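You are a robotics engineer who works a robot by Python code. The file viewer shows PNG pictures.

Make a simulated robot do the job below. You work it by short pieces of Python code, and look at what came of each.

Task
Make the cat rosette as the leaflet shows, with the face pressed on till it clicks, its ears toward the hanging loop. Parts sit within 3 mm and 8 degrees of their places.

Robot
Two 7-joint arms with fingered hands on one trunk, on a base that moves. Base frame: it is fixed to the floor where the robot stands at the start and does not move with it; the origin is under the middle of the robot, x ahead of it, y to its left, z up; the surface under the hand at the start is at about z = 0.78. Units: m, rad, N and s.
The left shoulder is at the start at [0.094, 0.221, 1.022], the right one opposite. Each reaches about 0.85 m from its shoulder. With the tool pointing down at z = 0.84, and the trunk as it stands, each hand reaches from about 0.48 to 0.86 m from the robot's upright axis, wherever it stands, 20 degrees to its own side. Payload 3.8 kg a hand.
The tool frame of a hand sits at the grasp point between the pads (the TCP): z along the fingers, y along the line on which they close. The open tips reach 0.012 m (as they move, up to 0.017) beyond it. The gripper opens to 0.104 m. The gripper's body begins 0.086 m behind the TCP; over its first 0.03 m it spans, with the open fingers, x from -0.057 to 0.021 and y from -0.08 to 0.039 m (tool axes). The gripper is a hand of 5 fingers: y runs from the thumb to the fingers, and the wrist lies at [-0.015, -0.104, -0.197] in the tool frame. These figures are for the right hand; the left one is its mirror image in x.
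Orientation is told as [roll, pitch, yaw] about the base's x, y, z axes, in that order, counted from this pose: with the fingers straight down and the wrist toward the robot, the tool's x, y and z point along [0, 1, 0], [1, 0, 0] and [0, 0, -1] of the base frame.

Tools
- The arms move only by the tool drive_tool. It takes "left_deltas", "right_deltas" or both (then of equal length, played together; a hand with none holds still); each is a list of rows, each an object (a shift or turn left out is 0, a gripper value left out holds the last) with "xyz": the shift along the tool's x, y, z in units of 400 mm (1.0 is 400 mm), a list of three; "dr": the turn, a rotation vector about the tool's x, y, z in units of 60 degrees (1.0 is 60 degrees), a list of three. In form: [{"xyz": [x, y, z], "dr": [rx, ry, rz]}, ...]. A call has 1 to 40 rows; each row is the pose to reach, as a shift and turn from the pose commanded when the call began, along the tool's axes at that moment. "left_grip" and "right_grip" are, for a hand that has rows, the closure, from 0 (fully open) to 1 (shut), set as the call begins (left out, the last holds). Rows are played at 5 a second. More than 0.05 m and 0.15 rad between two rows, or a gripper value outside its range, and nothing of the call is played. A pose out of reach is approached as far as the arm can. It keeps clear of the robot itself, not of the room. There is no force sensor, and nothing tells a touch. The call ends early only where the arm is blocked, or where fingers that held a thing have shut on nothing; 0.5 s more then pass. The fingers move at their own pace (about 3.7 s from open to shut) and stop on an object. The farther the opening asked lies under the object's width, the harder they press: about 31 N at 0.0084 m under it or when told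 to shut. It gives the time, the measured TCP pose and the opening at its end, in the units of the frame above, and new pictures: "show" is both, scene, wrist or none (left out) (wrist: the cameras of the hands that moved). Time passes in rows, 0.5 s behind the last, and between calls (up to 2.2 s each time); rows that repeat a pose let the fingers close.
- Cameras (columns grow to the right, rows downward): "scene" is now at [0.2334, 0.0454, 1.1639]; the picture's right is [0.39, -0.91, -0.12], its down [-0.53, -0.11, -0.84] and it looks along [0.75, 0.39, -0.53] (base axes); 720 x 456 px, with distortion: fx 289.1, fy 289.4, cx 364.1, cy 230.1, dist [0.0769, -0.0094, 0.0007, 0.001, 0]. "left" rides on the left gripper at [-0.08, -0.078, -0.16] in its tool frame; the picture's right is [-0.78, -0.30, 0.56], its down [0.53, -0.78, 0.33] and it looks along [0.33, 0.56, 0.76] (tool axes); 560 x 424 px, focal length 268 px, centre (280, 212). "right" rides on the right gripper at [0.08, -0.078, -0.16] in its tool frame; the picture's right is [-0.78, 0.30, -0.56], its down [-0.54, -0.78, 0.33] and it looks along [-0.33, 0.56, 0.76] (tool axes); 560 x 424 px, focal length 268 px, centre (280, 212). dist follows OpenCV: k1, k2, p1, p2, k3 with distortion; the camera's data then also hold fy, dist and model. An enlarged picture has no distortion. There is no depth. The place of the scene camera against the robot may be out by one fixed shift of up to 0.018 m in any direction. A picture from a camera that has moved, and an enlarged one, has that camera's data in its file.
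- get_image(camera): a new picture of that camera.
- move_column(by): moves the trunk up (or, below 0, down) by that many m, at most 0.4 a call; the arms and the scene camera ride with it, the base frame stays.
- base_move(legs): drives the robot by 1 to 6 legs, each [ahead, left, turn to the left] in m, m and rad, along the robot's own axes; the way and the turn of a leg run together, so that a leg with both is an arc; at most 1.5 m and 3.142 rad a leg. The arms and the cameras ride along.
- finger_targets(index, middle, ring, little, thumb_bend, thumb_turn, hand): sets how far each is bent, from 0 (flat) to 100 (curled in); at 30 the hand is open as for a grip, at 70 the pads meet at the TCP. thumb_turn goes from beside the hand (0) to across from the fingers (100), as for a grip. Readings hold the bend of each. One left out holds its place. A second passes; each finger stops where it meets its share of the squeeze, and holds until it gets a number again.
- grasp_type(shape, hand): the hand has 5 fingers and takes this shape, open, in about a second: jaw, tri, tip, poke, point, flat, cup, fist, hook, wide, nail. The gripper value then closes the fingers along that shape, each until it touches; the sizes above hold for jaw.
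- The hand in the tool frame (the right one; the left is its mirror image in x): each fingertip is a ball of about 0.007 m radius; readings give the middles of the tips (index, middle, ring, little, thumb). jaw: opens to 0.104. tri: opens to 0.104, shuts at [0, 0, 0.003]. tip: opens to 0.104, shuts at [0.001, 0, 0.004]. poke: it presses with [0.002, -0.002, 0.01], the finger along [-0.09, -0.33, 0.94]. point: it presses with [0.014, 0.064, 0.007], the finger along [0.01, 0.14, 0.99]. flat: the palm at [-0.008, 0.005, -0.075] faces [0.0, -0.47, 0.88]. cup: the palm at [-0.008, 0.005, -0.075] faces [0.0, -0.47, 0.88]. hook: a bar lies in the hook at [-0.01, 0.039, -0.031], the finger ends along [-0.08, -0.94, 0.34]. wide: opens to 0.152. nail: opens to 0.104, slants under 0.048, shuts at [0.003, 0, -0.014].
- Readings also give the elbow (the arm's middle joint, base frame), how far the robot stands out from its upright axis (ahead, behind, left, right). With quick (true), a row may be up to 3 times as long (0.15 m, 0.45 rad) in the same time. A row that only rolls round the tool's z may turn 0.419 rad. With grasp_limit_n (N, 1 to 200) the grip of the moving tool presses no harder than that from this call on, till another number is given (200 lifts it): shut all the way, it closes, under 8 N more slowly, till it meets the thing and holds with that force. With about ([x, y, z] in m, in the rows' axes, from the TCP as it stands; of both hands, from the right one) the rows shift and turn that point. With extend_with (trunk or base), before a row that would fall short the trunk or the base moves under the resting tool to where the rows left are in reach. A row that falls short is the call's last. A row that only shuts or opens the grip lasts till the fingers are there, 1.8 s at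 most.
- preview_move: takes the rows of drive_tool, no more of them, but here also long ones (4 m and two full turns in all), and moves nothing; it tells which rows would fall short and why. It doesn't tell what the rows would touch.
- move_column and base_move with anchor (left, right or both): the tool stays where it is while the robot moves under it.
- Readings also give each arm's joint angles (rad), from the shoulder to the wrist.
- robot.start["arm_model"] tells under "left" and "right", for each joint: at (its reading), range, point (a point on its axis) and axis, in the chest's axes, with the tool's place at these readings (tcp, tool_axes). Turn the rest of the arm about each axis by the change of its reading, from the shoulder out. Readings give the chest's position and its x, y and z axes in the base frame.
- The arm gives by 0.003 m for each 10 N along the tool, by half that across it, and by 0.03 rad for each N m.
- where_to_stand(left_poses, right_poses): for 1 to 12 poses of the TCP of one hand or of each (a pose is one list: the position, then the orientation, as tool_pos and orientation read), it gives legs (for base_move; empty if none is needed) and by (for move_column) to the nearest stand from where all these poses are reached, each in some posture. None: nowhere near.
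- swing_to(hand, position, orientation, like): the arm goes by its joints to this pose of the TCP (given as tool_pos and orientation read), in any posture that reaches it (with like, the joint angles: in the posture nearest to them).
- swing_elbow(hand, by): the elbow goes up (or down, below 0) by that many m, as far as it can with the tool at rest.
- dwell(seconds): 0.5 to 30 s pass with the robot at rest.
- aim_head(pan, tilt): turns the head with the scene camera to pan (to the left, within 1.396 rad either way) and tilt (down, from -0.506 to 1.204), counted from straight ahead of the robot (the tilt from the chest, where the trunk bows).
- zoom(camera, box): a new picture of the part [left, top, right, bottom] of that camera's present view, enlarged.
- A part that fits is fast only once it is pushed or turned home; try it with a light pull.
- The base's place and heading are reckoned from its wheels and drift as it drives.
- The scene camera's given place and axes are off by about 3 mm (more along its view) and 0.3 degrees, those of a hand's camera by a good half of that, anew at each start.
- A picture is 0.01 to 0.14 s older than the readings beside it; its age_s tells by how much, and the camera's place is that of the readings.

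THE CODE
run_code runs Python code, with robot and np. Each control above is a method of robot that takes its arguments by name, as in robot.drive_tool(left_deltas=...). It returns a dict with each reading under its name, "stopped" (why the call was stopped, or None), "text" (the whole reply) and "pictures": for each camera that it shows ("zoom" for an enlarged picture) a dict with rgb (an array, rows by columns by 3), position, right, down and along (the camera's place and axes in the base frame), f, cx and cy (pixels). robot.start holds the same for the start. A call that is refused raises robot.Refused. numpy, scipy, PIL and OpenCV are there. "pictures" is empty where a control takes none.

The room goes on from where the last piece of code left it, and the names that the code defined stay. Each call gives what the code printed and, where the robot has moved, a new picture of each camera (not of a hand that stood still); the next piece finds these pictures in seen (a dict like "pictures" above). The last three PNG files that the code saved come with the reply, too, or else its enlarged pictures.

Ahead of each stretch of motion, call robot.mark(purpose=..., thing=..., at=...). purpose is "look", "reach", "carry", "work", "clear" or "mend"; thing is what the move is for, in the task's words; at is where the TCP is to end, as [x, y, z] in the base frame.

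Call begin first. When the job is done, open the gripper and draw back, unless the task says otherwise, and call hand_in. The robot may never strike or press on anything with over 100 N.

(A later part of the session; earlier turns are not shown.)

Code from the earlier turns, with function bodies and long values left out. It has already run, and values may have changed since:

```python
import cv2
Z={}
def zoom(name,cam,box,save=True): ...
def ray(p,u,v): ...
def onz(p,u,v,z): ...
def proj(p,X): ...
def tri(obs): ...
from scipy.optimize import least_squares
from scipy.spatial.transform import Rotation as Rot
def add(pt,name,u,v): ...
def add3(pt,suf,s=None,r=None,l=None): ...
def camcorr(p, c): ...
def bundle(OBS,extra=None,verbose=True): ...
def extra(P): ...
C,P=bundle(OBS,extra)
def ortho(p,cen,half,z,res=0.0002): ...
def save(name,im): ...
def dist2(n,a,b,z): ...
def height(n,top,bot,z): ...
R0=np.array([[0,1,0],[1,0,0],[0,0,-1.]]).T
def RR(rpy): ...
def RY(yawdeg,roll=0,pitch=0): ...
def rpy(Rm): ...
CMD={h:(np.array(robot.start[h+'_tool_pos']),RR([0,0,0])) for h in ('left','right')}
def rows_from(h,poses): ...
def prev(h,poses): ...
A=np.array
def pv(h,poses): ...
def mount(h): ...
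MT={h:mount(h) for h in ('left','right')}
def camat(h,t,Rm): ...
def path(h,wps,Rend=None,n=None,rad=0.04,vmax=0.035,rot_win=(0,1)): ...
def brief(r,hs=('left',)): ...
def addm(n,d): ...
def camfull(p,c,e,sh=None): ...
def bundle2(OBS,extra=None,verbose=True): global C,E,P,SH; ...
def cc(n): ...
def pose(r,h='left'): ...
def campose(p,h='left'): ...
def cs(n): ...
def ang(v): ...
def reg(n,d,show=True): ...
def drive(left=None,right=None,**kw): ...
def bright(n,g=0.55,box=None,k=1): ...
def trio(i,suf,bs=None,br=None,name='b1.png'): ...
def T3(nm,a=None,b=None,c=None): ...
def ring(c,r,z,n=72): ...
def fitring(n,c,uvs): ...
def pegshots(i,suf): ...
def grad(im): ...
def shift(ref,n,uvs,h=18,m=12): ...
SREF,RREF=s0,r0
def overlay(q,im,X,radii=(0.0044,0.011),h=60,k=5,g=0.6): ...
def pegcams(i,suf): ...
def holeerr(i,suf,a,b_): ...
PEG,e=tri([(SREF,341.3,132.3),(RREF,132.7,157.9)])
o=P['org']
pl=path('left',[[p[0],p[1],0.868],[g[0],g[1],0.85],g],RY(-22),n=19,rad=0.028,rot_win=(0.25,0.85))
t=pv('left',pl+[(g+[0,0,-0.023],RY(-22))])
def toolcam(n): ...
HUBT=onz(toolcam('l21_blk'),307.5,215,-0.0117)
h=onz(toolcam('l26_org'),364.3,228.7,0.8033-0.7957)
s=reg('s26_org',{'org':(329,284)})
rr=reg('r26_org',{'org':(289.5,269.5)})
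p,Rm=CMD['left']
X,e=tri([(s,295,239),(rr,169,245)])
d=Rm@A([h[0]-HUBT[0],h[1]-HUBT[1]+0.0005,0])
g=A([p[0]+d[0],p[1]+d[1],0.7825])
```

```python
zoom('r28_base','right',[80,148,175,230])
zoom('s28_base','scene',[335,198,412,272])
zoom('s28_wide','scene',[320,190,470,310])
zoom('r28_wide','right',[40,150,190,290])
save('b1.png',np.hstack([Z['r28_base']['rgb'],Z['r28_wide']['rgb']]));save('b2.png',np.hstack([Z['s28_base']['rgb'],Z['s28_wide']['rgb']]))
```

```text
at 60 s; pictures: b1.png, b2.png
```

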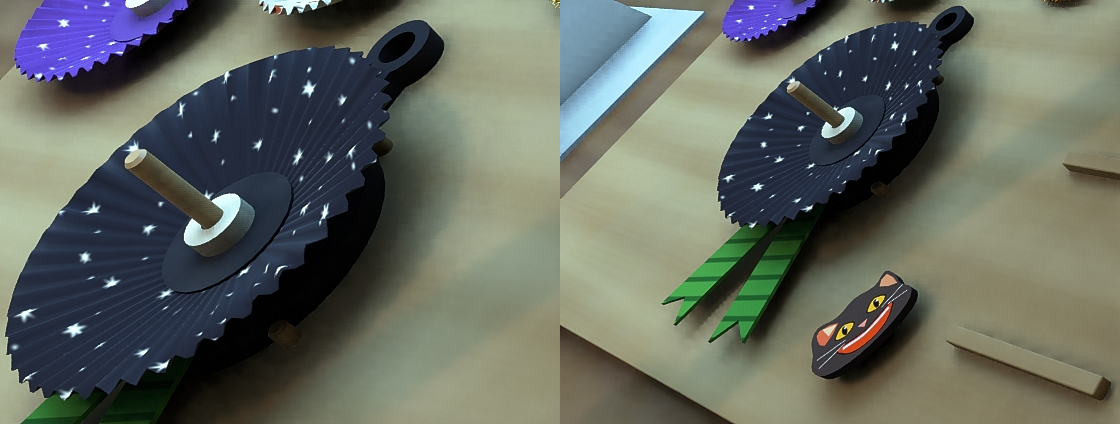

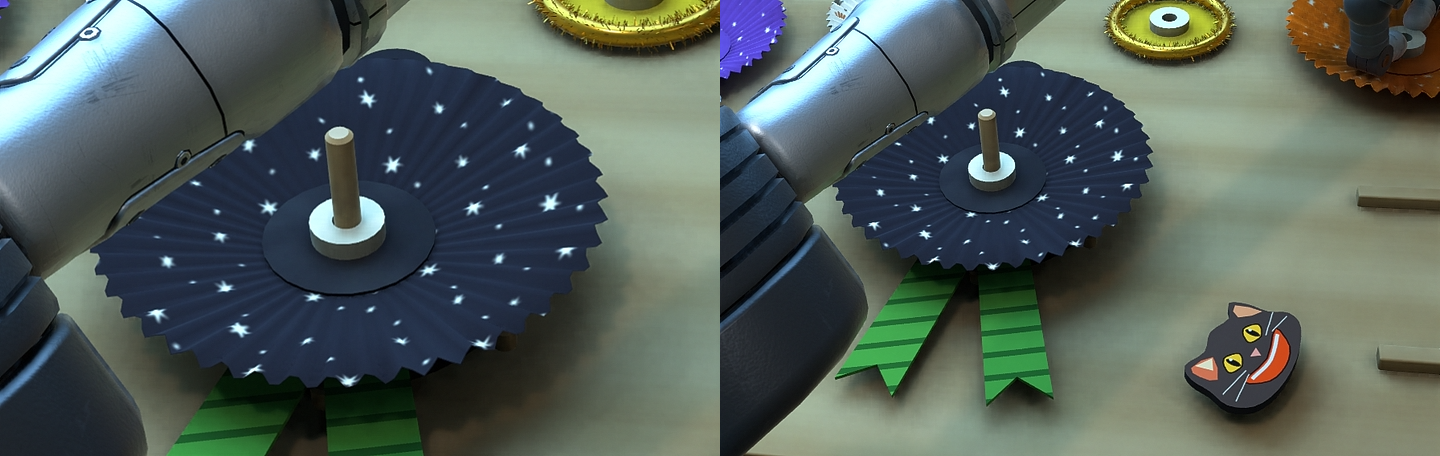

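```python
def sh(q,d): q=dict(q);q['cx']+=d[0];q['cy']+=d[1];return q
def pegref(ns,nr,a,b_):
    s=sh(SREF,A(a)-proj(SREF,PEG)[0]);rr=sh(RREF,A(b_)-proj(RREF,PEG)[0])
    save('b2.png',np.hstack([overlay(s,Z[ns]['rgb'],PEG,(0.0028,),h=30,k=8,g=1),overlay(rr,Z[nr]['rgb'],PEG,(0.0028,),h=30,k=8,g=1)]))
    return s,rr
S28,R28=pegref('s28_base','r28_base',(338,133.3),(131.7,156.8))
print('black hub top',tri([(S28,346.5,220),(R28,212.5,219.5)]),PEG)
robot.mark(purpose='carry',thing='orange frill',at=[0.6107,0.1868,0.804])
p,Rm=CMD['left']
tgt=A([0.6107,0.1870,0.8405])
r=drive(path('left',[[p[0]-0.003,p[1]+0.003,0.862],tgt+[0.002,-0.002,0.020],tgt],RY(-25),n=22,rad=0.03,rot_win=(0.2,0.8)))
pegshots(29,'org')
save('b1.png',np.hstack([Z['s29_org']['rgb'][:424],Z['r29_org']['rgb']]))
```

```text
black hub top (array([0.6088, 0.182 , 0.8077]), [0.05, 0.05]) [0.6089 0.1819 0.8393]
t 64.7 stopped None chest [0.0568, 0.0009, 1.033] base [-0.0029, 0.0022, 0.003]
left pos [0.6098, 0.1872, 0.8423] cmd [0.6107 0.187  0.8405] ori [ -0.1146  -0.1146 -25.0383] cmd [  0.   0. -25.] w 0.0138
  bend [73.0, 98.0, 99.0, 100.0, 50.0, 100.0] tips [[-0.003, 0.0138, -0.0129], [0.0094, -0.0039, -0.0555], [0.025, -0.0062, -0.0615], [0.036, -0.0071, -0.0668], [-0.003, -0.0158, -0.0151]] q [1.223, 0.836, -0.7, 1.824, 1.047, -1.372, 0.267]
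!! left joints allow a turn about the tool's z of [2.094, -3.142]
(array([0.6094, 0.1881, 0.8415]), array([  0.0433,  -0.0205, -25.1566]))
at 65 s; pictures: scene, left, b2.png, b1.png
```

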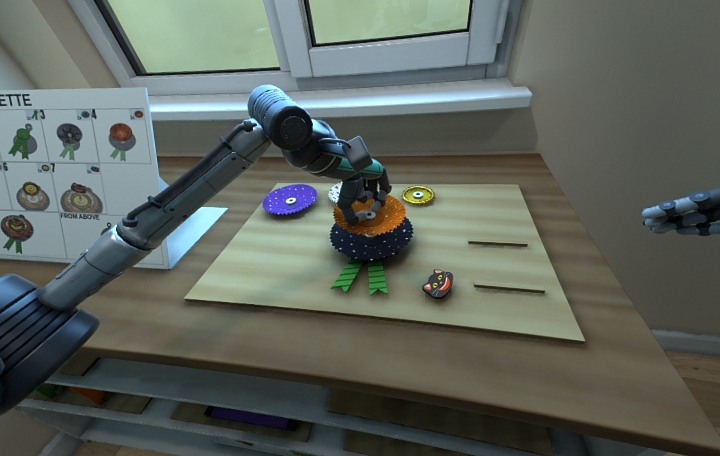

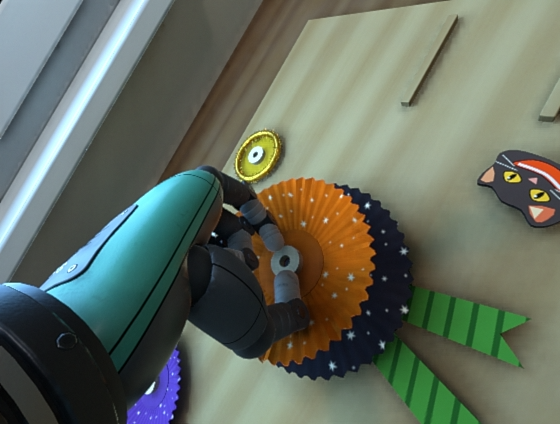

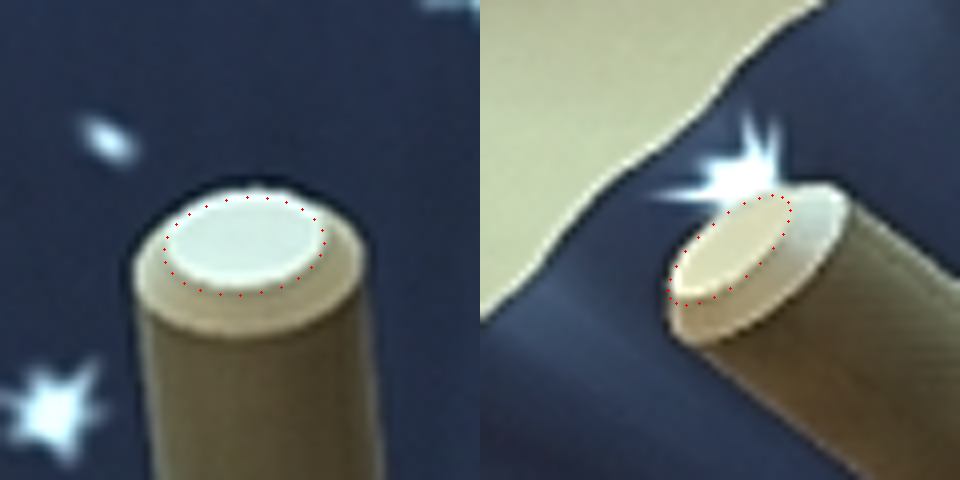

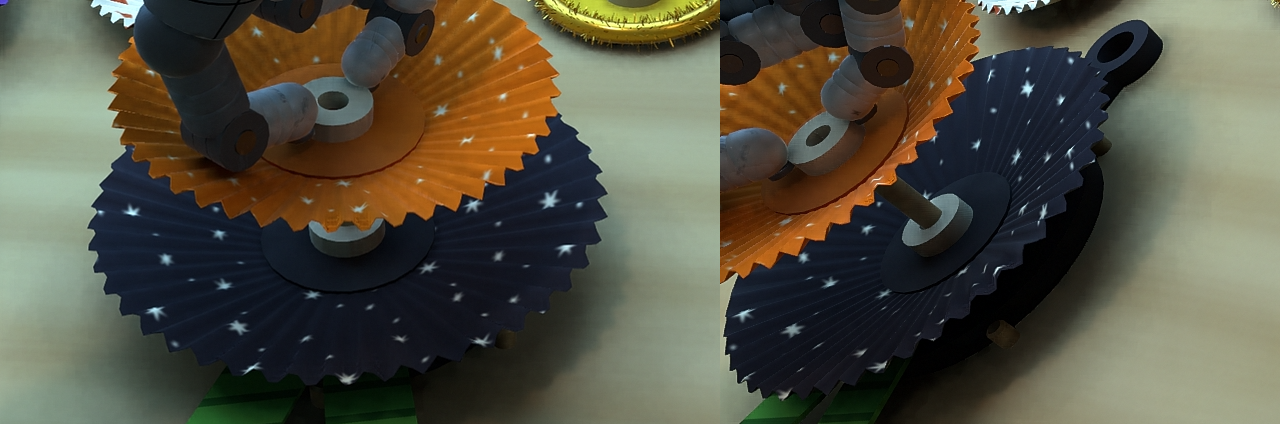

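```python
S28,R28=pegref('s28_base','r28_base',(338.1,132.4),(131.7,156.3))
def fitpose(items,X0):
    # items: (cam, radius, height over hub top, [uv]); radius 0 = centre point
    def frame(x):
        return x[:3],Rot.from_rotvec([x[3],x[4],0]).as_matrix()
    def f(x):
        c,Q=frame(x);out=[]
        for q,r_,hh,uvs,w in items:
            if r_==0: out+=list((proj(q,c+Q[:,2]*hh)[0]-uvs[0])*w);continue
            pts=proj(q,c+ring([0,0],r_,hh,720)@Q.T)
            for uv in uvs:
                d=pts-uv;i=np.argmin((d**2).sum(1));t=pts[(i+1)%720]-pts[i-1];t/=np.linalg.norm(t)
                out.append((d[i,0]*t[1]-d[i,1]*t[0])*w)
        return out
    o=least_squares(f,np.r_[X0,0,0],x_scale=[.001]*3+[.02]*2,loss='soft_l1',diff_step=None)
    c,Q=frame(o.x);print('c',c,'normal',Q[:,2],'tilt',np.degrees(np.arccos(Q[2,2])),'res',np.round(o.fun,1));return c,Q
def drawfit(q,n,c,Q,rings,k=1):
    im=bright(n,0.7,k=k).copy()
    for r_,hh in rings:
        for x,y in proj(q,c+ring([0,0],r_,hh,48)@Q.T): cv2.circle(im,(int(round((x+.5)*k-.5)),int(round((y+.5)*k-.5))),1,(0,255,255),-1)
    return im
def cams28(i,suf):
    return sh(S28,shift('s28_base',f's{i}_{suf}',[(239,329),(157,315),(349,380),(550,202),(567,252)])),sh(R28,shift('r28_base',f'r{i}_{suf}',[(398,46),(76,330),(299,158),(310,89)]))
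s,rr=cams28(29,'org')
c,Q=fitpose([(s,0,0,[(333,100.5)],3),(rr,0,0,[(98.5,135.5)],3),
 (s,0.0612,0.0058,[(108,92),(112,121),(152,187),(221,218),(305,232),(365,229),(426,220),(516,168),(550,135),(560,97),(553,57)],0.4),
 (s,0.0254,-0.006,[(425,120),(340,177),(270,160),(400,160)],0.5),
 (rr,0.0612,0.0058,[(258,41),(249,76),(229,112),(198,163),(132,224),(66,265),(28,278)],0.4),
 (rr,0.0254,-0.006,[(187,110),(130,188),(70,212),(165,155)],0.5)],PEG+[0,0,0.013])
print('top err',(c-PEG)*1000,'bottom err',(c-Q[:,2]*0.0077-PEG)*1000)
RG=[(0.0044,0),(0.011,0),(0.0254,-0.006),(0.0612,0.0058)]
save('b1.png',drawfit(s,'s29_org',c,Q,RG,2)[:520,150:1200]);save('b2.png',drawfit(rr,'r29_org',c,Q,RG,2)[:600,:600])
```

```text
s29_org [[-1.09, -2.26, 0.98], [-1.31, -2.3, 0.96], [-1.0, -2.29, 0.98], [-0.31, -2.84, 0.98], [-0.22, -2.72, 0.97]]
r29_org [[-1.55, 0.17, 0.97], [-1.4, 0.06, 0.98], [-1.92, 0.62, 0.95], [-1.49, -0.33, 0.97]]
c [0.6081 0.182  0.85  ] normal [-0.0101 -0.0721  0.9973] tilt 4.176798757334376 res [ 0.1 -0.1 -0.  -0.1  0.2 -0.5  1.8  0.  -0.8 -1.5 -0.4 -2.1  0.5  0.4
  0.7 -0.2  0.1 -0.9  0.7 -0.5 -0.3 -0.7  1.8  1.8  1.5  0.1  0.2 -0.4
 -0.8 -0.4]
top err [-0.7769  0.061  10.7489] bottom err [-0.6988  0.6163  3.0693]
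at 65 s; pictures: b1.png, b2.png
```

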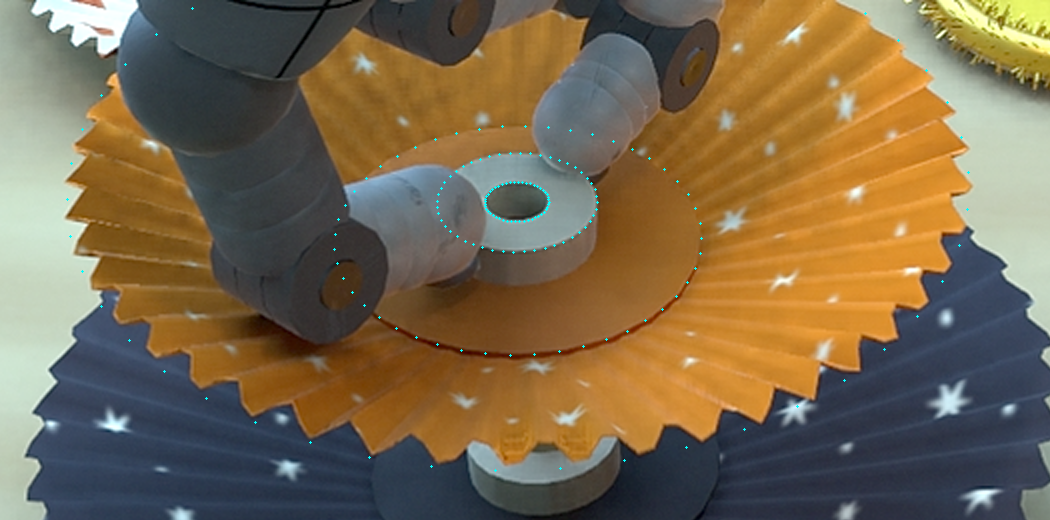

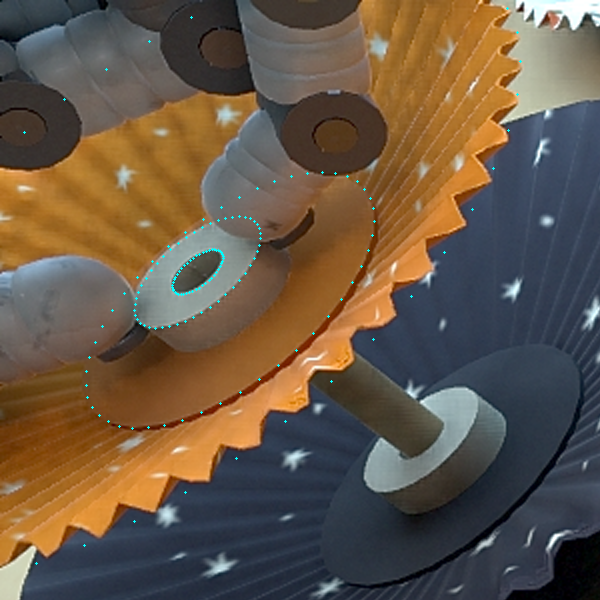

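```python
def level(c,Q,dz=0.0,frac=1.0):
    p,Rm=CMD['left']
    ax=np.cross(Q[:,2],[0,0,1]);Rc=Rot.from_rotvec(ax*frac).as_matrix()
    c_new=A([PEG[0],PEG[1],c[2]+dz])
    return c_new+Rc@(p-c),Rc@Rm
g,Rn=level(c,Q,dz=-0.0005)
r=drive(path('left',[g],Rn,n=3))
pegshots(30,'org')
def track(i0,i1,suf,a,b_,camf):
    s,rr=camf(i1,suf)
    a2=A(a)+shift(f's{i0}_{suf}',f's{i1}_{suf}',[a],h=30,m=25);b2=A(b_)+shift(f'r{i0}_{suf}',f'r{i1}_{suf}',[b_],h=25,m=25)
    X,e=tri([(s,*a2),(rr,*b2)]);print('hole',X,e,'err mm',(X-PEG)*1000)
    save('b1.png',np.hstack([overlay(s,Z[f's{i1}_{suf}']['rgb'],X),overlay(rr,Z[f'r{i1}_{suf}']['rgb'],X)]))
    return X-PEG
err=track(29,30,'org',(333,100.5),(98.5,135.5),cams28)
```

```text
t 65.8 stopped None chest [0.0567, 0.001, 1.033] base [-0.0029, 0.0022, 0.003]
left pos [0.6099, 0.1878, 0.84] cmd [0.6114 0.1862 0.8396] ori [ -3.9534  -1.3178 -25.0383] cmd [ -3.9913  -1.2192 -24.9575] w 0.0138
  bend [73.0, 98.0, 99.0, 100.0, 50.0, 100.0] tips [[-0.003, 0.0138, -0.0129], [0.0094, -0.0039, -0.0555], [0.025, -0.0062, -0.0615], [0.036, -0.0071, -0.0668], [-0.003, -0.0158, -0.0151]] q [1.189, 0.848, -0.663, 1.808, 1.103, -1.328, 0.255]
!! left joints allow a turn about the tool's z of [1.92, -3.142]
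(array([0.6102, 0.1867, 0.8388]), array([ -3.9119,  -1.2939, -25.0966]))
s30_org [[-0.91, -2.23, 0.99], [-1.08, -2.27, 0.97], [-0.8, -2.23, 0.98], [-0.13, -2.72, 0.98], [-0.04, -2.62, 0.96]]
r30_org [[-1.16, -0.14, 0.99], [-1.04, 0.14, 0.99], [-1.11, -0.1, 0.99], [-1.16, -0.14, 0.99]]
s30_org [[-2.25, 0.93, 0.85]]
r30_org [[4.15, -0.67, 0.59]]
code50:14: RuntimeWarning: Mean of empty slice.
  out=A(out);print(n,out.round(2).tolist());return out[out[:,2]>0.6,:2].mean(0)
numpy/_core/_methods.py:136: RuntimeWarning: invalid value encountered in divide
  ret = um.true_divide(
hole [nan nan nan] [nan, nan] err mm [nan nan nan]
Traceback (most recent call last):
  File "code62", line 16, in <module>
    err=track(29,30,'org',(333,100.5),(98.5,135.5),cams28)
  File "code62", line 14, in track
    save('b1.png',np.hstack([overlay(s,Z[f's{i1}_{suf}']['rgb'],X),overlay(rr,Z[f'r{i1}_{suf}']['rgb'],X)]))
                             ~~~~~~~^^^^^^^^^^^^^^^^^^^^^^^^^^^^^^
  File "code50", line 17, in overlay
    c=proj(q,X)[0];u,v=int(c[0]),int(c[1])
                       ~~~^^^^^^
ValueError: cannot convert float NaN to integer
at 66 s; pictures: scene, left, 346_zoom.png, 347_zoom.png, 348_zoom.png
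```

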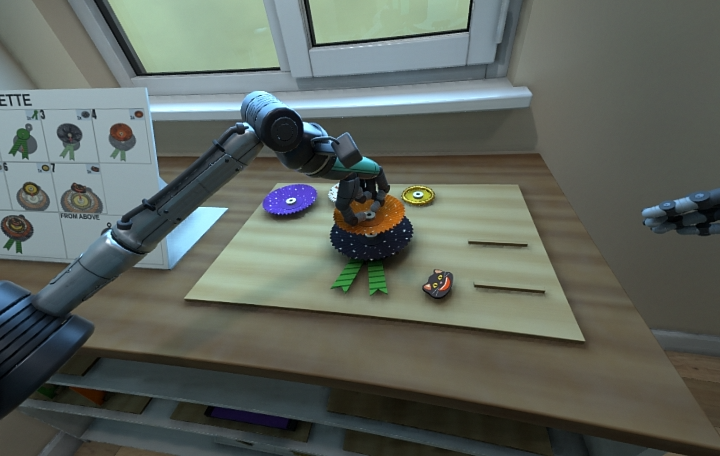

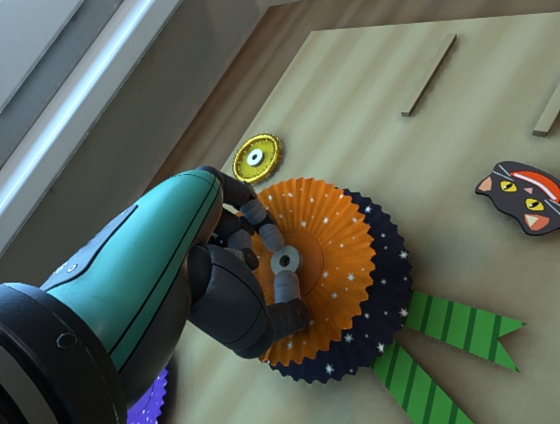

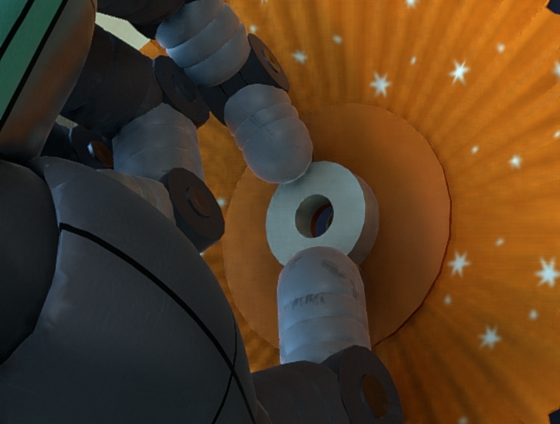

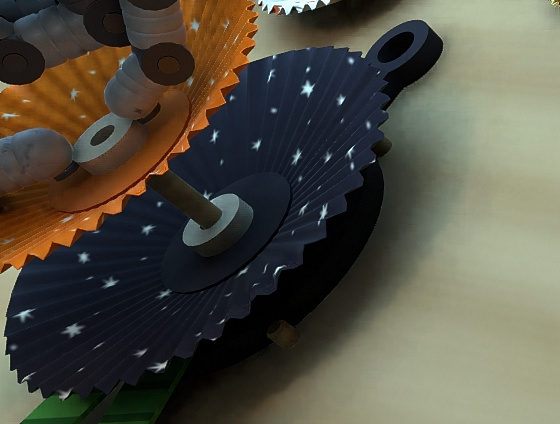

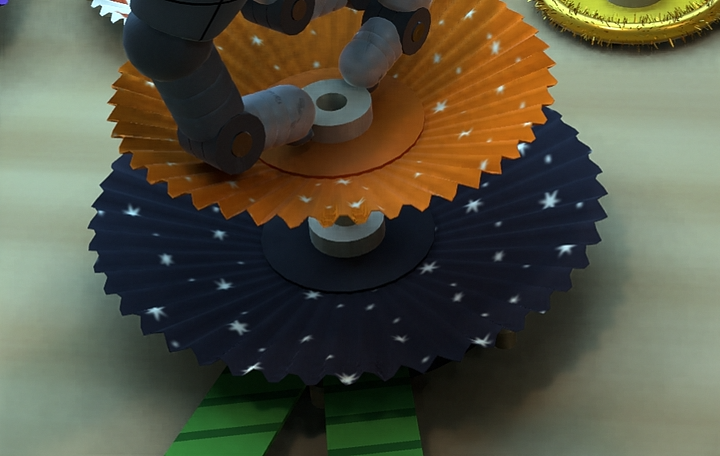

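```python
def hole(i,suf,a,b_,camf):
    s,rr=camf(i,suf)
    X,e=tri([(s,*a),(rr,*b_)]);print('hole',X,e,'err mm',(X-PEG)*1000)
    save('b1.png',np.hstack([overlay(s,Z[f's{i}_{suf}']['rgb'],X),overlay(rr,Z[f'r{i}_{suf}']['rgb'],X)]))
    return X-PEG
err=hole(30,'org',(331,101.5),(101.5,135.5),cams28)
```

```text
s30_org [[-0.91, -2.23, 0.99], [-1.08, -2.27, 0.97], [-0.8, -2.23, 0.98], [-0.13, -2.72, 0.98], [-0.04, -2.62, 0.96]]
r30_org [[-1.16, -0.14, 0.99], [-1.04, 0.14, 0.99], [-1.11, -0.1, 0.99], [-1.16, -0.14, 0.99]]
hole [0.6087 0.1829 0.8491] [0.03, 0.03] err mm [-0.2535  0.9466  9.8771]
at 66 s; pictures: b1.png
```

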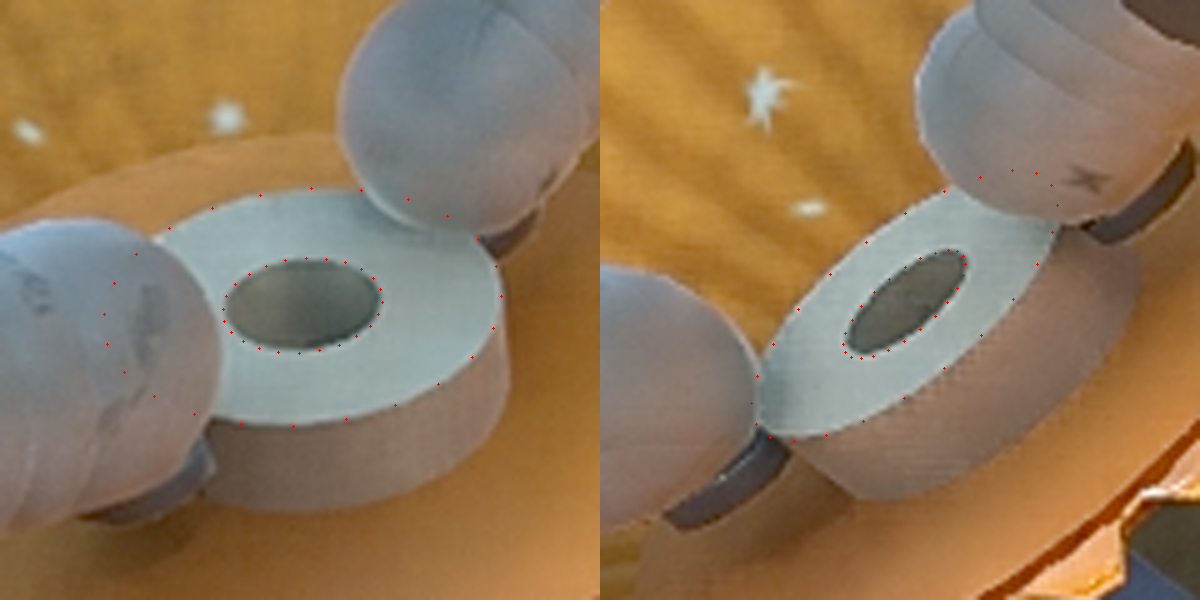

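```python
p,Rm=CMD['left'];d=A([0.00025,-0.0011,0])
r=drive([(p+d+[0,0,-z],Rm) for z in (0.0005,0.002,0.005,0.008,0.011)])
pegshots(31,'org')
trio(31,'org',[180,20,520,280],[30,60,290,280])
```

```text
t 67.3 stopped None chest [0.0567, 0.001, 1.033] base [-0.0029, 0.0022, 0.003]
left pos [0.6114, 0.1848, 0.8289] cmd [0.6116 0.1851 0.8286] ori [ -4.0107  -1.2605 -25.0956] cmd [ -3.9913  -1.2192 -24.9575] w 0.0138
  bend [73.0, 98.0, 99.0, 100.0, 50.0, 100.0] tips [[-0.003, 0.0138, -0.0129], [0.0094, -0.0039, -0.0555], [0.025, -0.0062, -0.0615], [0.036, -0.0071, -0.0668], [-0.003, -0.0158, -0.0151]] q [1.171, 0.846, -0.67, 1.805, 1.089, -1.306, 0.251]
!! left joints allow a turn about the tool's z of [1.92, -3.142]
(array([0.6108, 0.186 , 0.8292]), array([ -3.9426,  -1.2817, -25.1094]))
at 67 s; pictures: scene, left, b1.png
```

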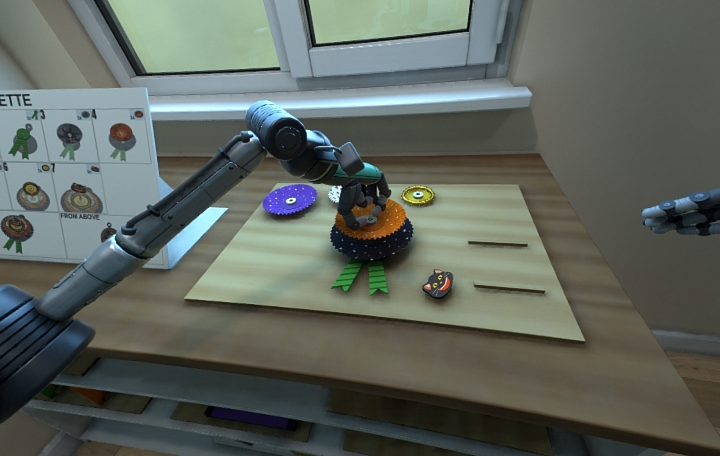

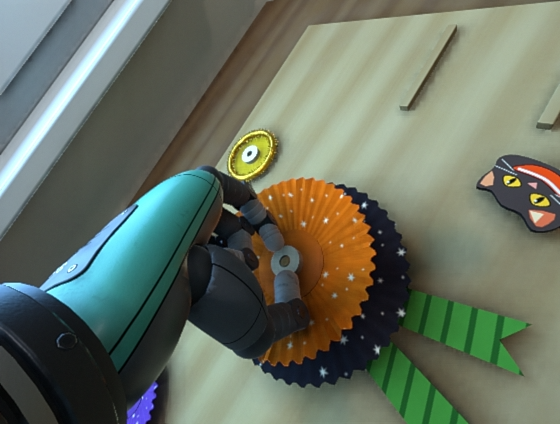

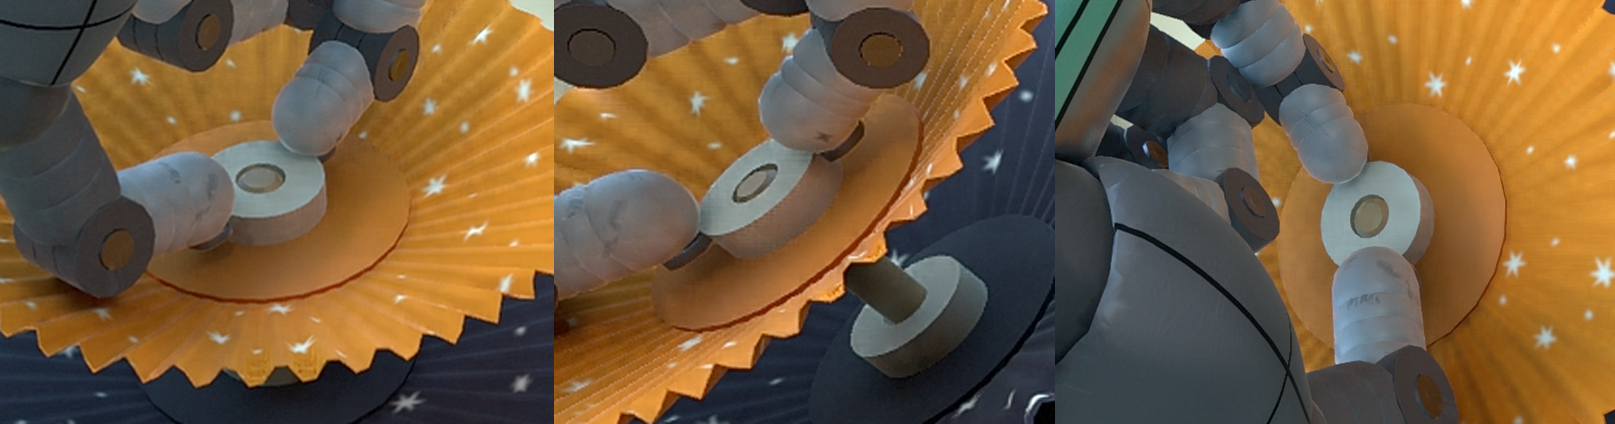

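```python
p,Rm=CMD['left']
r=drive(path('left',[p+[0,0,-0.0235]],n=6))
pegshots(32,'org')
trio(32,'org',[150,60,570,380],[40,80,380,360])
# thumb splay at full opening (from the early picture)
q=cc('s2_fing');t0=A([0.397,0.2955,1.007]);ball=t0+R0@A([0.0007,-0.0589,0.0016]);d=A([182,397])-proj(q,ball)[0];q=sh(q,d)
o,dd=ray(q,207,330);X=o+dd*(ball[1]-o[1])/dd[1];print('thumb knuckle rel ball',R0.T@(X-ball)*1000,d)
ball=t0+R0@A([-0.0062,0.0574,0.0033]);q=sh(q,A([525,255])-proj(q,ball)[0])
o,dd=ray(q,533,218);X=o+dd*(ball[1]-o[1])/dd[1];print('index knuckle rel ball',R0.T@(X-ball)*1000)
```

```text
t 68.7 stopped None chest [0.0567, 0.001, 1.033] base [-0.0029, 0.0022, 0.003]
left pos [0.6108, 0.1858, 0.8061] cmd [0.6116 0.1851 0.8051] ori [ -4.0107  -1.2605 -25.0956] cmd [ -3.9913  -1.2192 -24.9575] w 0.0141
  bend [73.0, 98.0, 100.0, 100.0, 50.0, 100.0] tips [[-0.003, 0.0138, -0.0129], [0.0094, -0.0039, -0.0555], [0.0253, -0.0049, -0.0628], [0.0377, -0.0069, -0.068], [-0.0026, -0.0174, -0.0148]] q [1.124, 0.85, -0.679, 1.805, 1.065, -1.26, 0.248]
!! left joints allow a turn about the tool's z of [2.094, -3.142]
(array([0.6101, 0.1851, 0.8072]), array([ -3.9212,  -1.3288, -25.0346]))
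thumb knuckle rel ball [  0.       7.5685 -17.8811] [ 4.2845 -0.6775]
index knuckle rel ball [  0.      -0.814  -11.3283]
at 69 s; pictures: scene, left, b1.png
```

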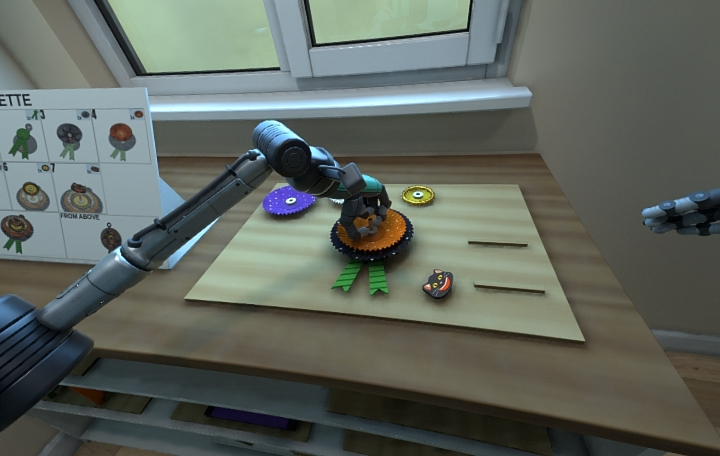

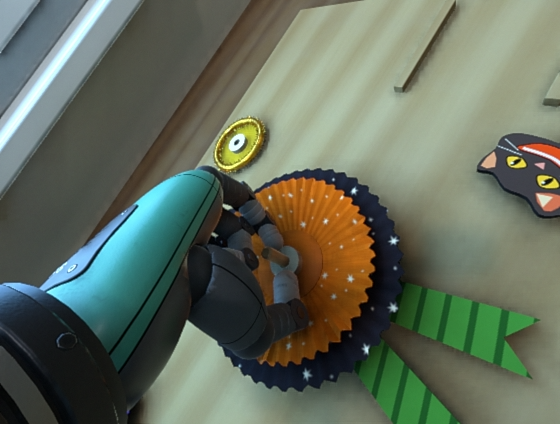

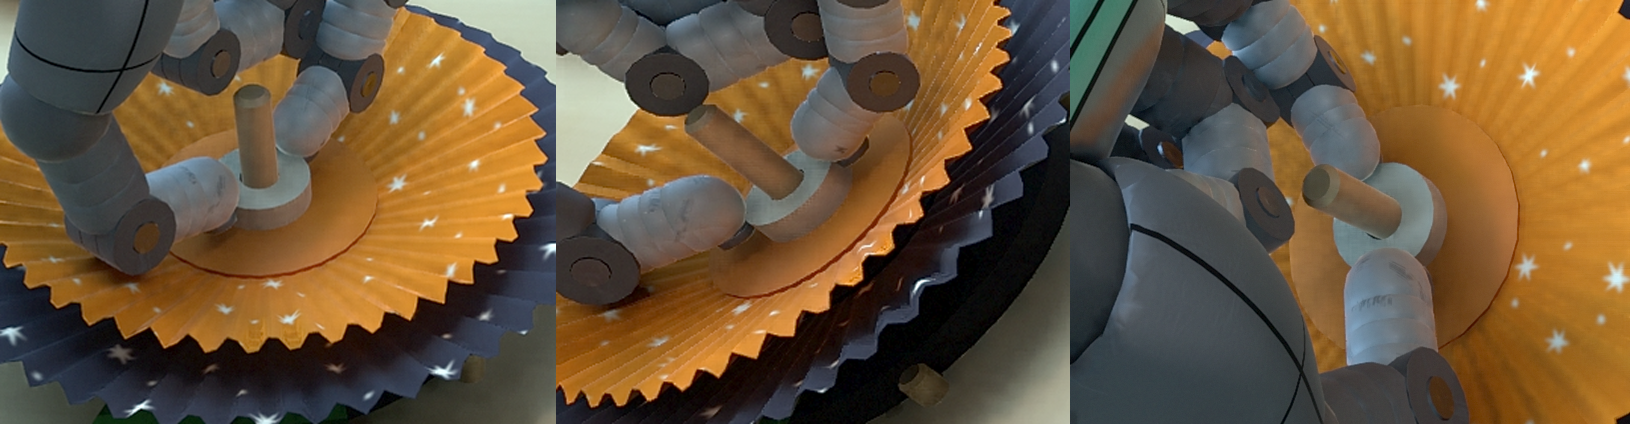

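```python
p,Rm=CMD['left']
w=P['wht'];g=A([w[0]+0.0005,w[1]+0.0005,0.835])
robot.mark(purpose='clear',thing='orange frill',at=[float(p[0]),float(p[1]),0.86])
r=drive([(p+[0,0,0.001],Rm),(p+[0,0,0.0025],Rm)],left_grip=0.76)
p,Rm=CMD['left']
pl=path('left',[[p[0],p[1]+0.002,0.882],[g[0],g[1],0.875],g],RY(-25),n=14,rad=0.028,rot_win=(0.2,0.85))[1:]
print(pv('left',pl+[(g+[0,0,-0.035],RY(-25))]))
robot.mark(purpose='reach',thing='white frill',at=[float(g[0]),float(g[1]),0.8015])
r=drive(pl,left_grip=0.0)
if not r['stopped']:
    r=robot.grasp_type(shape='tri',hand='left');brief(r);last=r
zoom('l33_wht','left',[215,190,385,360]);print(campose(Z['l33_wht']))
zoom('r33_wht','right',[90,100,190,175])
zoom('s33_wht','scene',[305,155,395,215])
```

```text
t 69.6 stopped None chest [0.0567, 0.001, 1.033] base [-0.0029, 0.0022, 0.003]
left pos [0.6098, 0.1854, 0.8094] cmd [0.6116 0.1851 0.8076] ori [ -4.0107  -1.2605 -25.0956] cmd [ -3.9913  -1.2192 -24.9575] w 0.0227
  bend [71.0, 97.0, 99.0, 100.0, 50.0, 100.0] tips [[-0.0018, 0.0199, -0.0127], [0.0094, -0.0038, -0.0527], [0.0251, -0.0059, -0.0607], [0.0369, -0.0071, -0.0668], [-0.0014, -0.0206, -0.0151]] q [1.127, 0.852, -0.677, 1.806, 1.068, -1.264, 0.248]
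!! left joints allow a turn about the tool's z of [2.094, -3.142]
every row is in reach
t 72.5 stopped None chest [0.0568, 0.001, 1.033] base [-0.0029, 0.0022, 0.003]
left pos [0.7441, 0.278, 0.8372] cmd [0.7451 0.2767 0.835 ] ori [  0.      -0.1146 -25.0956] cmd [  0.   0. -25.] w 0.0932
  bend [31.0, 93.0, 95.0, 96.0, 34.0, 97.0] tips [[0.0001, 0.0586, 0.0022], [0.0094, -0.0035, -0.0473], [0.025, -0.008, -0.056], [0.0362, -0.0083, -0.0619], [0.0002, -0.0595, 0.001]] q [1.489, 0.574, -0.693, 0.991, 1.084, -1.269, -0.276]
!! left joints allow a turn about the tool's z of [0.524, -1.745]
t 73.6 stopped None chest [0.0568, 0.001, 1.033] base [-0.0029, 0.0022, 0.003]
left pos [0.744, 0.2781, 0.8373] cmd [0.7451 0.2767 0.835 ] ori [  0.      -0.1146 -25.0956] cmd [  0.   0. -25.] w 0.0931
  bend [31.0, 34.0, 95.0, 96.0, 34.0, 97.0] tips [[-0.0085, 0.059, 0.0023], [0.009, 0.0533, 0.0046], [0.025, -0.008, -0.056], [0.0362, -0.0083, -0.0619], [0.0002, -0.0595, 0.001]] q [1.489, 0.574, -0.693, 0.993, 1.084, -1.269, -0.274]
(array([0.7457, 0.2768, 0.836 ]), array([  0.0897,  -0.0614, -25.1583]))
at 75 s; pictures: scene, left, 364_zoom.png, 365_zoom.png, 366_zoom.png
```

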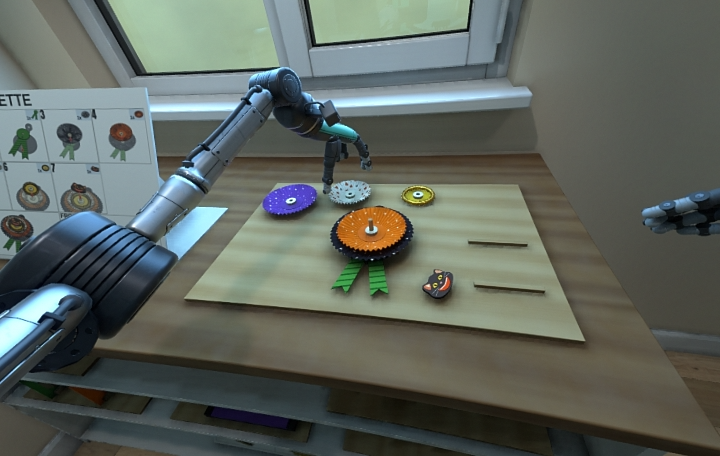

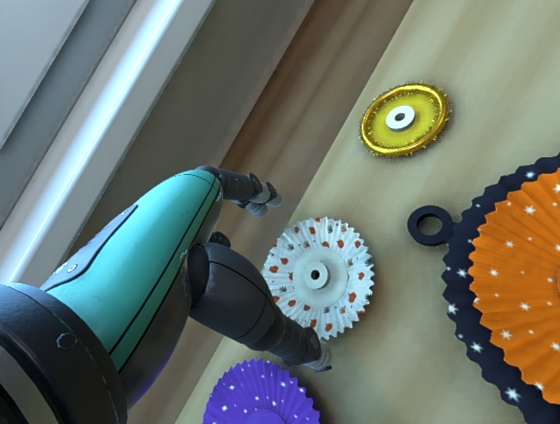

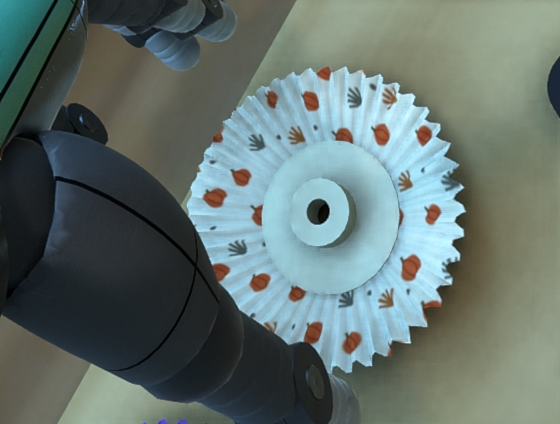

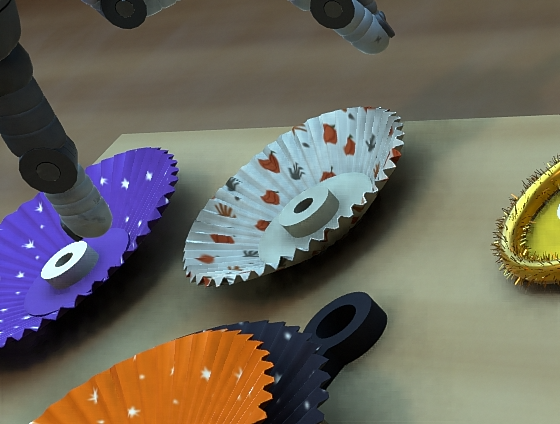

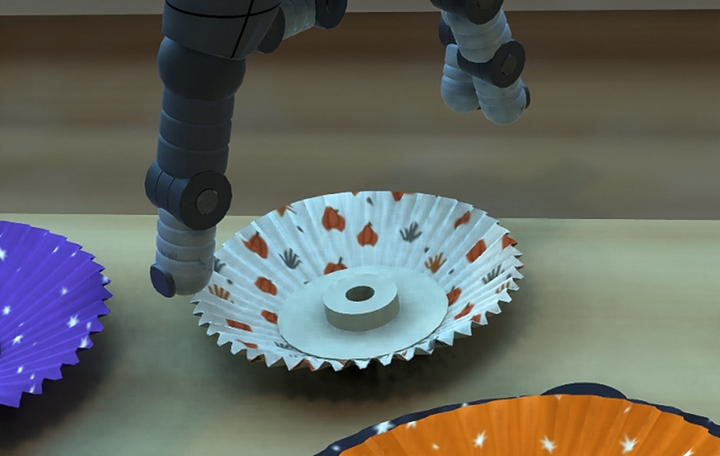

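```python
s=reg('s33_wht',{'wht':(360,293.5)});rr=reg('r33_wht',{'wht':(303.5,204.5)});l=reg('l33_wht',{'wht':(318.3,211.5)})
p,Rm=CMD['left']
for nm,ob in (('thumb',[(s,186,268),(rr,86,215)]),('th knuckle',[(s,207,201),(rr,48,171)]),('index',[(s,501,100),(rr,370,35),(l,215,21)]),('mid',[(s,464,88),(l,177,49)])):
    X,e=tri(ob);print(nm,Rm.T@(X-P['wht'])*1000,e)
print('hub in tool',onz(toolcam('l33_wht'),318.3,211.5,0.8365-0.7957),'ribbon in tool',onz(toolcam('l7_rib'),304,187,0.0005))
zoom('r33_base','right',[80,148,175,230])
zoom('s33_base','scene',[335,198,412,272])
```

```text
s33_wht res [[0.8, 0.6]]
r33_wht res [[-4.8, -1.4]]
l33_wht res [[-0.7, -3.2]]
thumb [  0.4225 -58.7859 -38.9899] [0.27, 0.27]
th knuckle [ -8.9088 -54.5255 -60.2181] [0.01, 0.01]
index [ -6.37    59.873  -37.9428] [0.43, 0.66, 0.54]
mid [ 11.6443  61.9566 -36.1063] [0.16, 0.16]
hub in tool [-0.001   0.0005  0.0408] ribbon in tool [0.0004 0.0007 0.0005]
at 77 s; pictures: 368_zoom.png, 369_zoom.png
```

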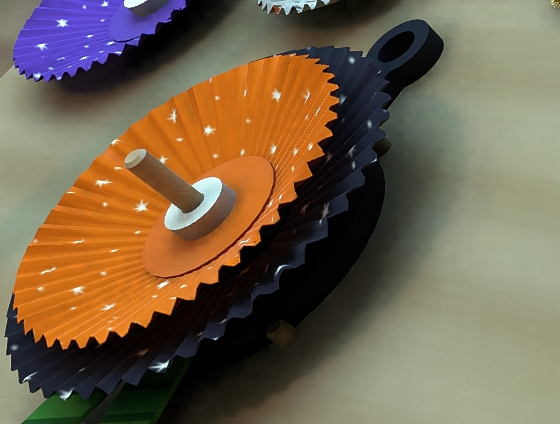

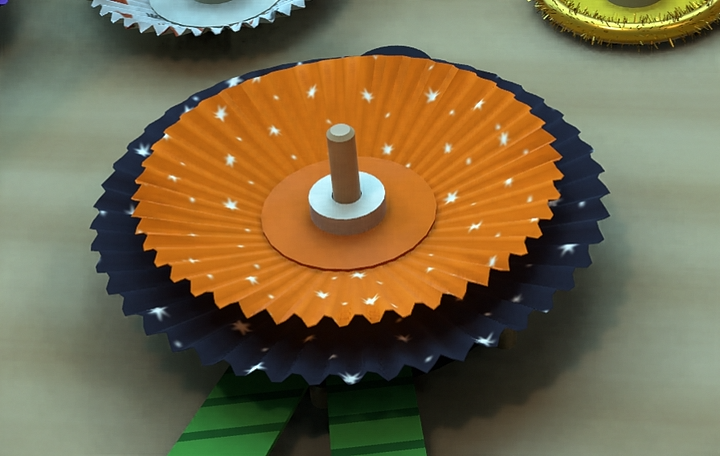

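```python
S33,R33=pegref('s33_base','r33_base',(340.3,129.6),(131.7,156.7))
print('orange hub top',tri([(S33,346.7,194),(R33,193.5,203)]),PEG)
p,Rm=CMD['left'];d=Rm@A([-0.0012,-0.0008,0])
g=A([p[0]+d[0],p[1]+d[1],0.7998])
r=drive(path('left',[g+[0,0,0.02],g],n=6))
zoom('l34_wht','left',[200,180,380,360]);print(campose(Z['l34_wht']))
zoom('r34_wht','right',[90,100,190,175])
zoom('s34_wht','scene',[305,155,395,215])
trio(34,'wht',[120,120,600,430],[100,60,480,350])
```

```text
orange hub top (array([0.6093, 0.1821, 0.8157]), [0.02, 0.02]) [0.6089 0.1819 0.8393]
t 80.5 stopped None chest [0.0567, 0.001, 1.0332] base [-0.0029, 0.0022, 0.003]
left pos [0.7448, 0.276, 0.8019] cmd [0.7439 0.276  0.7998] ori [  0.      -0.1146 -25.0956] cmd [  0.   0. -25.] w 0.0959
  bend [31.0, 30.0, 95.0, 96.0, 34.0, 97.0] tips [[-0.0085, 0.059, 0.0023], [0.0092, 0.0598, 0.0037], [0.025, -0.008, -0.056], [0.0362, -0.0083, -0.0619], [0.0002, -0.0595, 0.001]] q [1.436, 0.585, -0.726, 0.997, 1.103, -1.197, -0.278]
!! left joints allow a turn about the tool's z of [0.524, -1.745]
(array([0.7439, 0.2756, 0.8002]), array([ -0.0791,  -0.0869, -25.1137]))
at 82 s; pictures: scene, left, b2.png, b1.png
```

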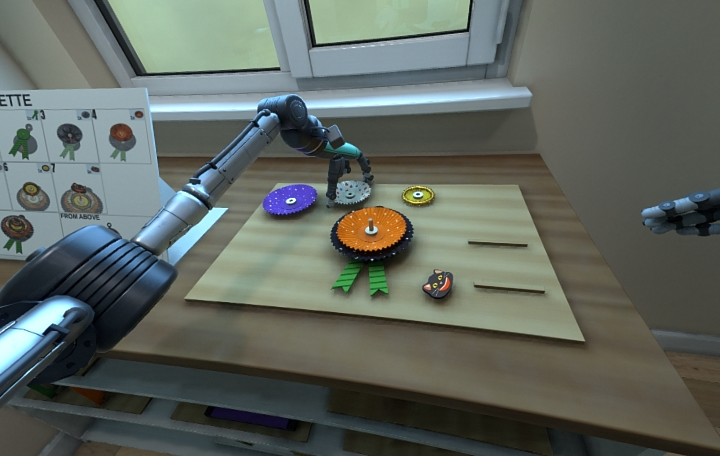

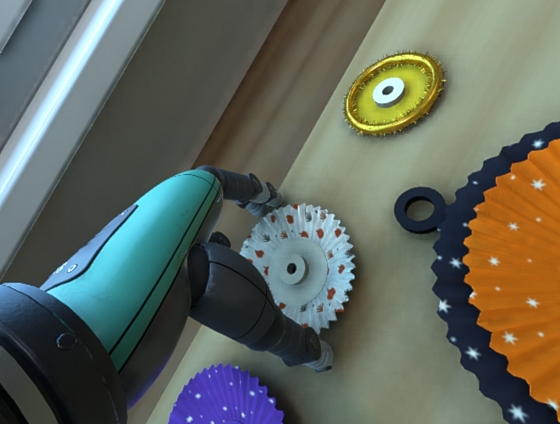

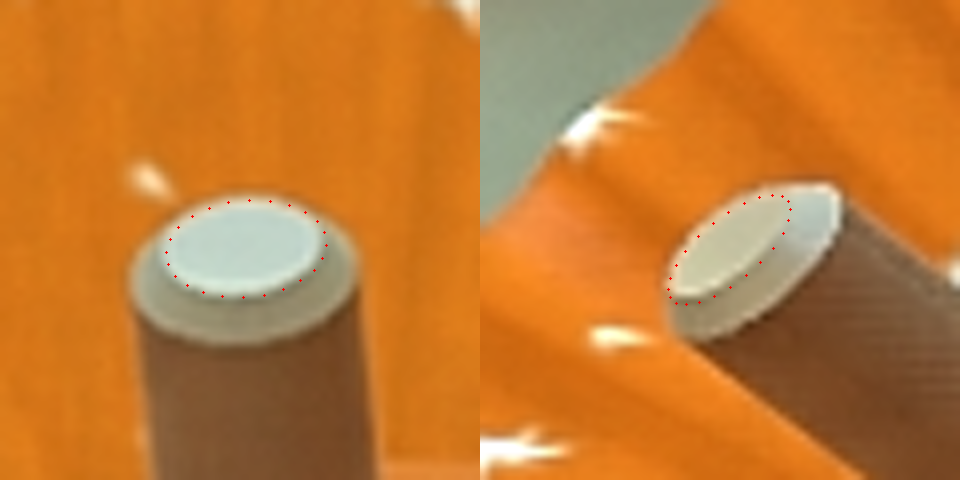

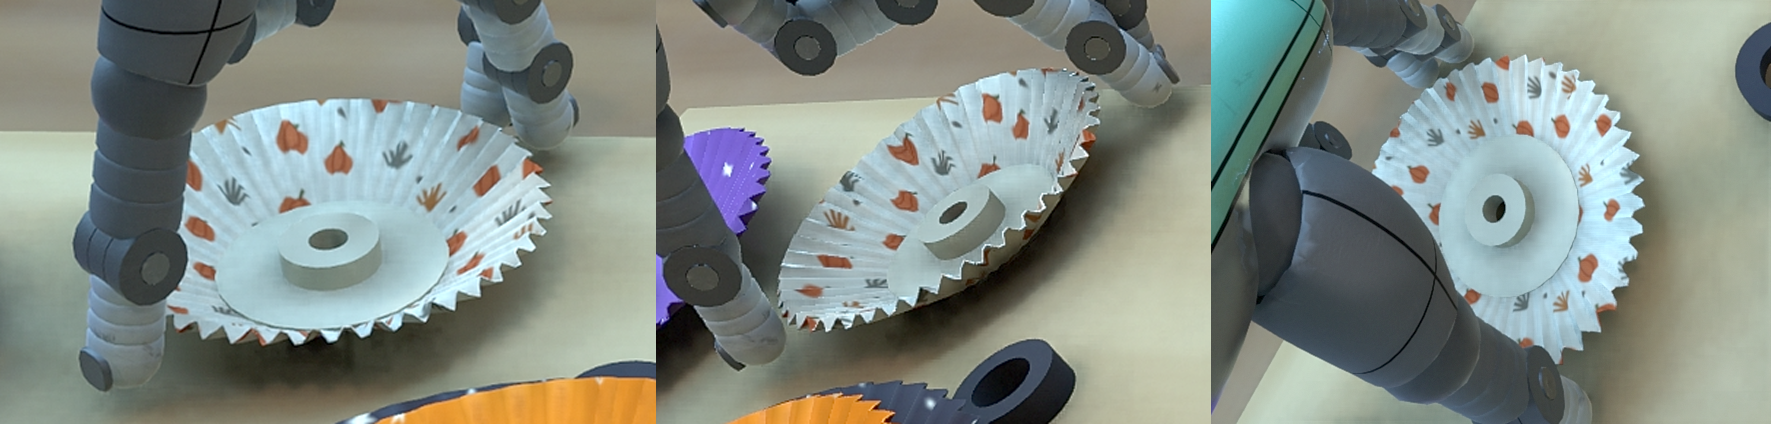

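```python
S33,R33=pegref('s33_base','r33_base',(340.0,129.3),(131.5,156.3))
r=drive([CMD['left']],left_grip=0.3,grasp_limit_n=3)
zoom('l35_wht','left',[200,180,380,360]);print(campose(Z['l35_wht']))
zoom('r35_wht','right',[90,100,190,175])
zoom('s35_wht','scene',[305,155,395,215])
trio(35,'wht',[120,120,600,430],[100,60,480,350])
```

```text
t 85.0 stopped None chest [0.0567, 0.001, 1.0332] base [-0.0029, 0.0022, 0.003]
left pos [0.7449, 0.276, 0.8021] cmd [0.7439 0.276  0.7998] ori [  0.      -0.1146 -25.0956] cmd [  0.   0. -25.] w 0.0844
  bend [35.0, 35.0, 98.0, 99.0, 39.0, 98.0] tips [[-0.0092, 0.0529, 0.003], [0.0084, 0.0534, 0.0048], [0.0254, -0.0071, -0.0608], [0.0366, -0.0076, -0.0647], [-0.0001, -0.0506, 0.002]] q [1.436, 0.585, -0.728, 0.997, 1.101, -1.197, -0.278]
!! left joints allow a turn about the tool's z of [0.524, -1.745]
(array([0.7439, 0.2758, 0.8003]), array([ -0.0731,  -0.0911, -25.1031]))
at 85 s; pictures: scene, left, b2.png, b1.png
```

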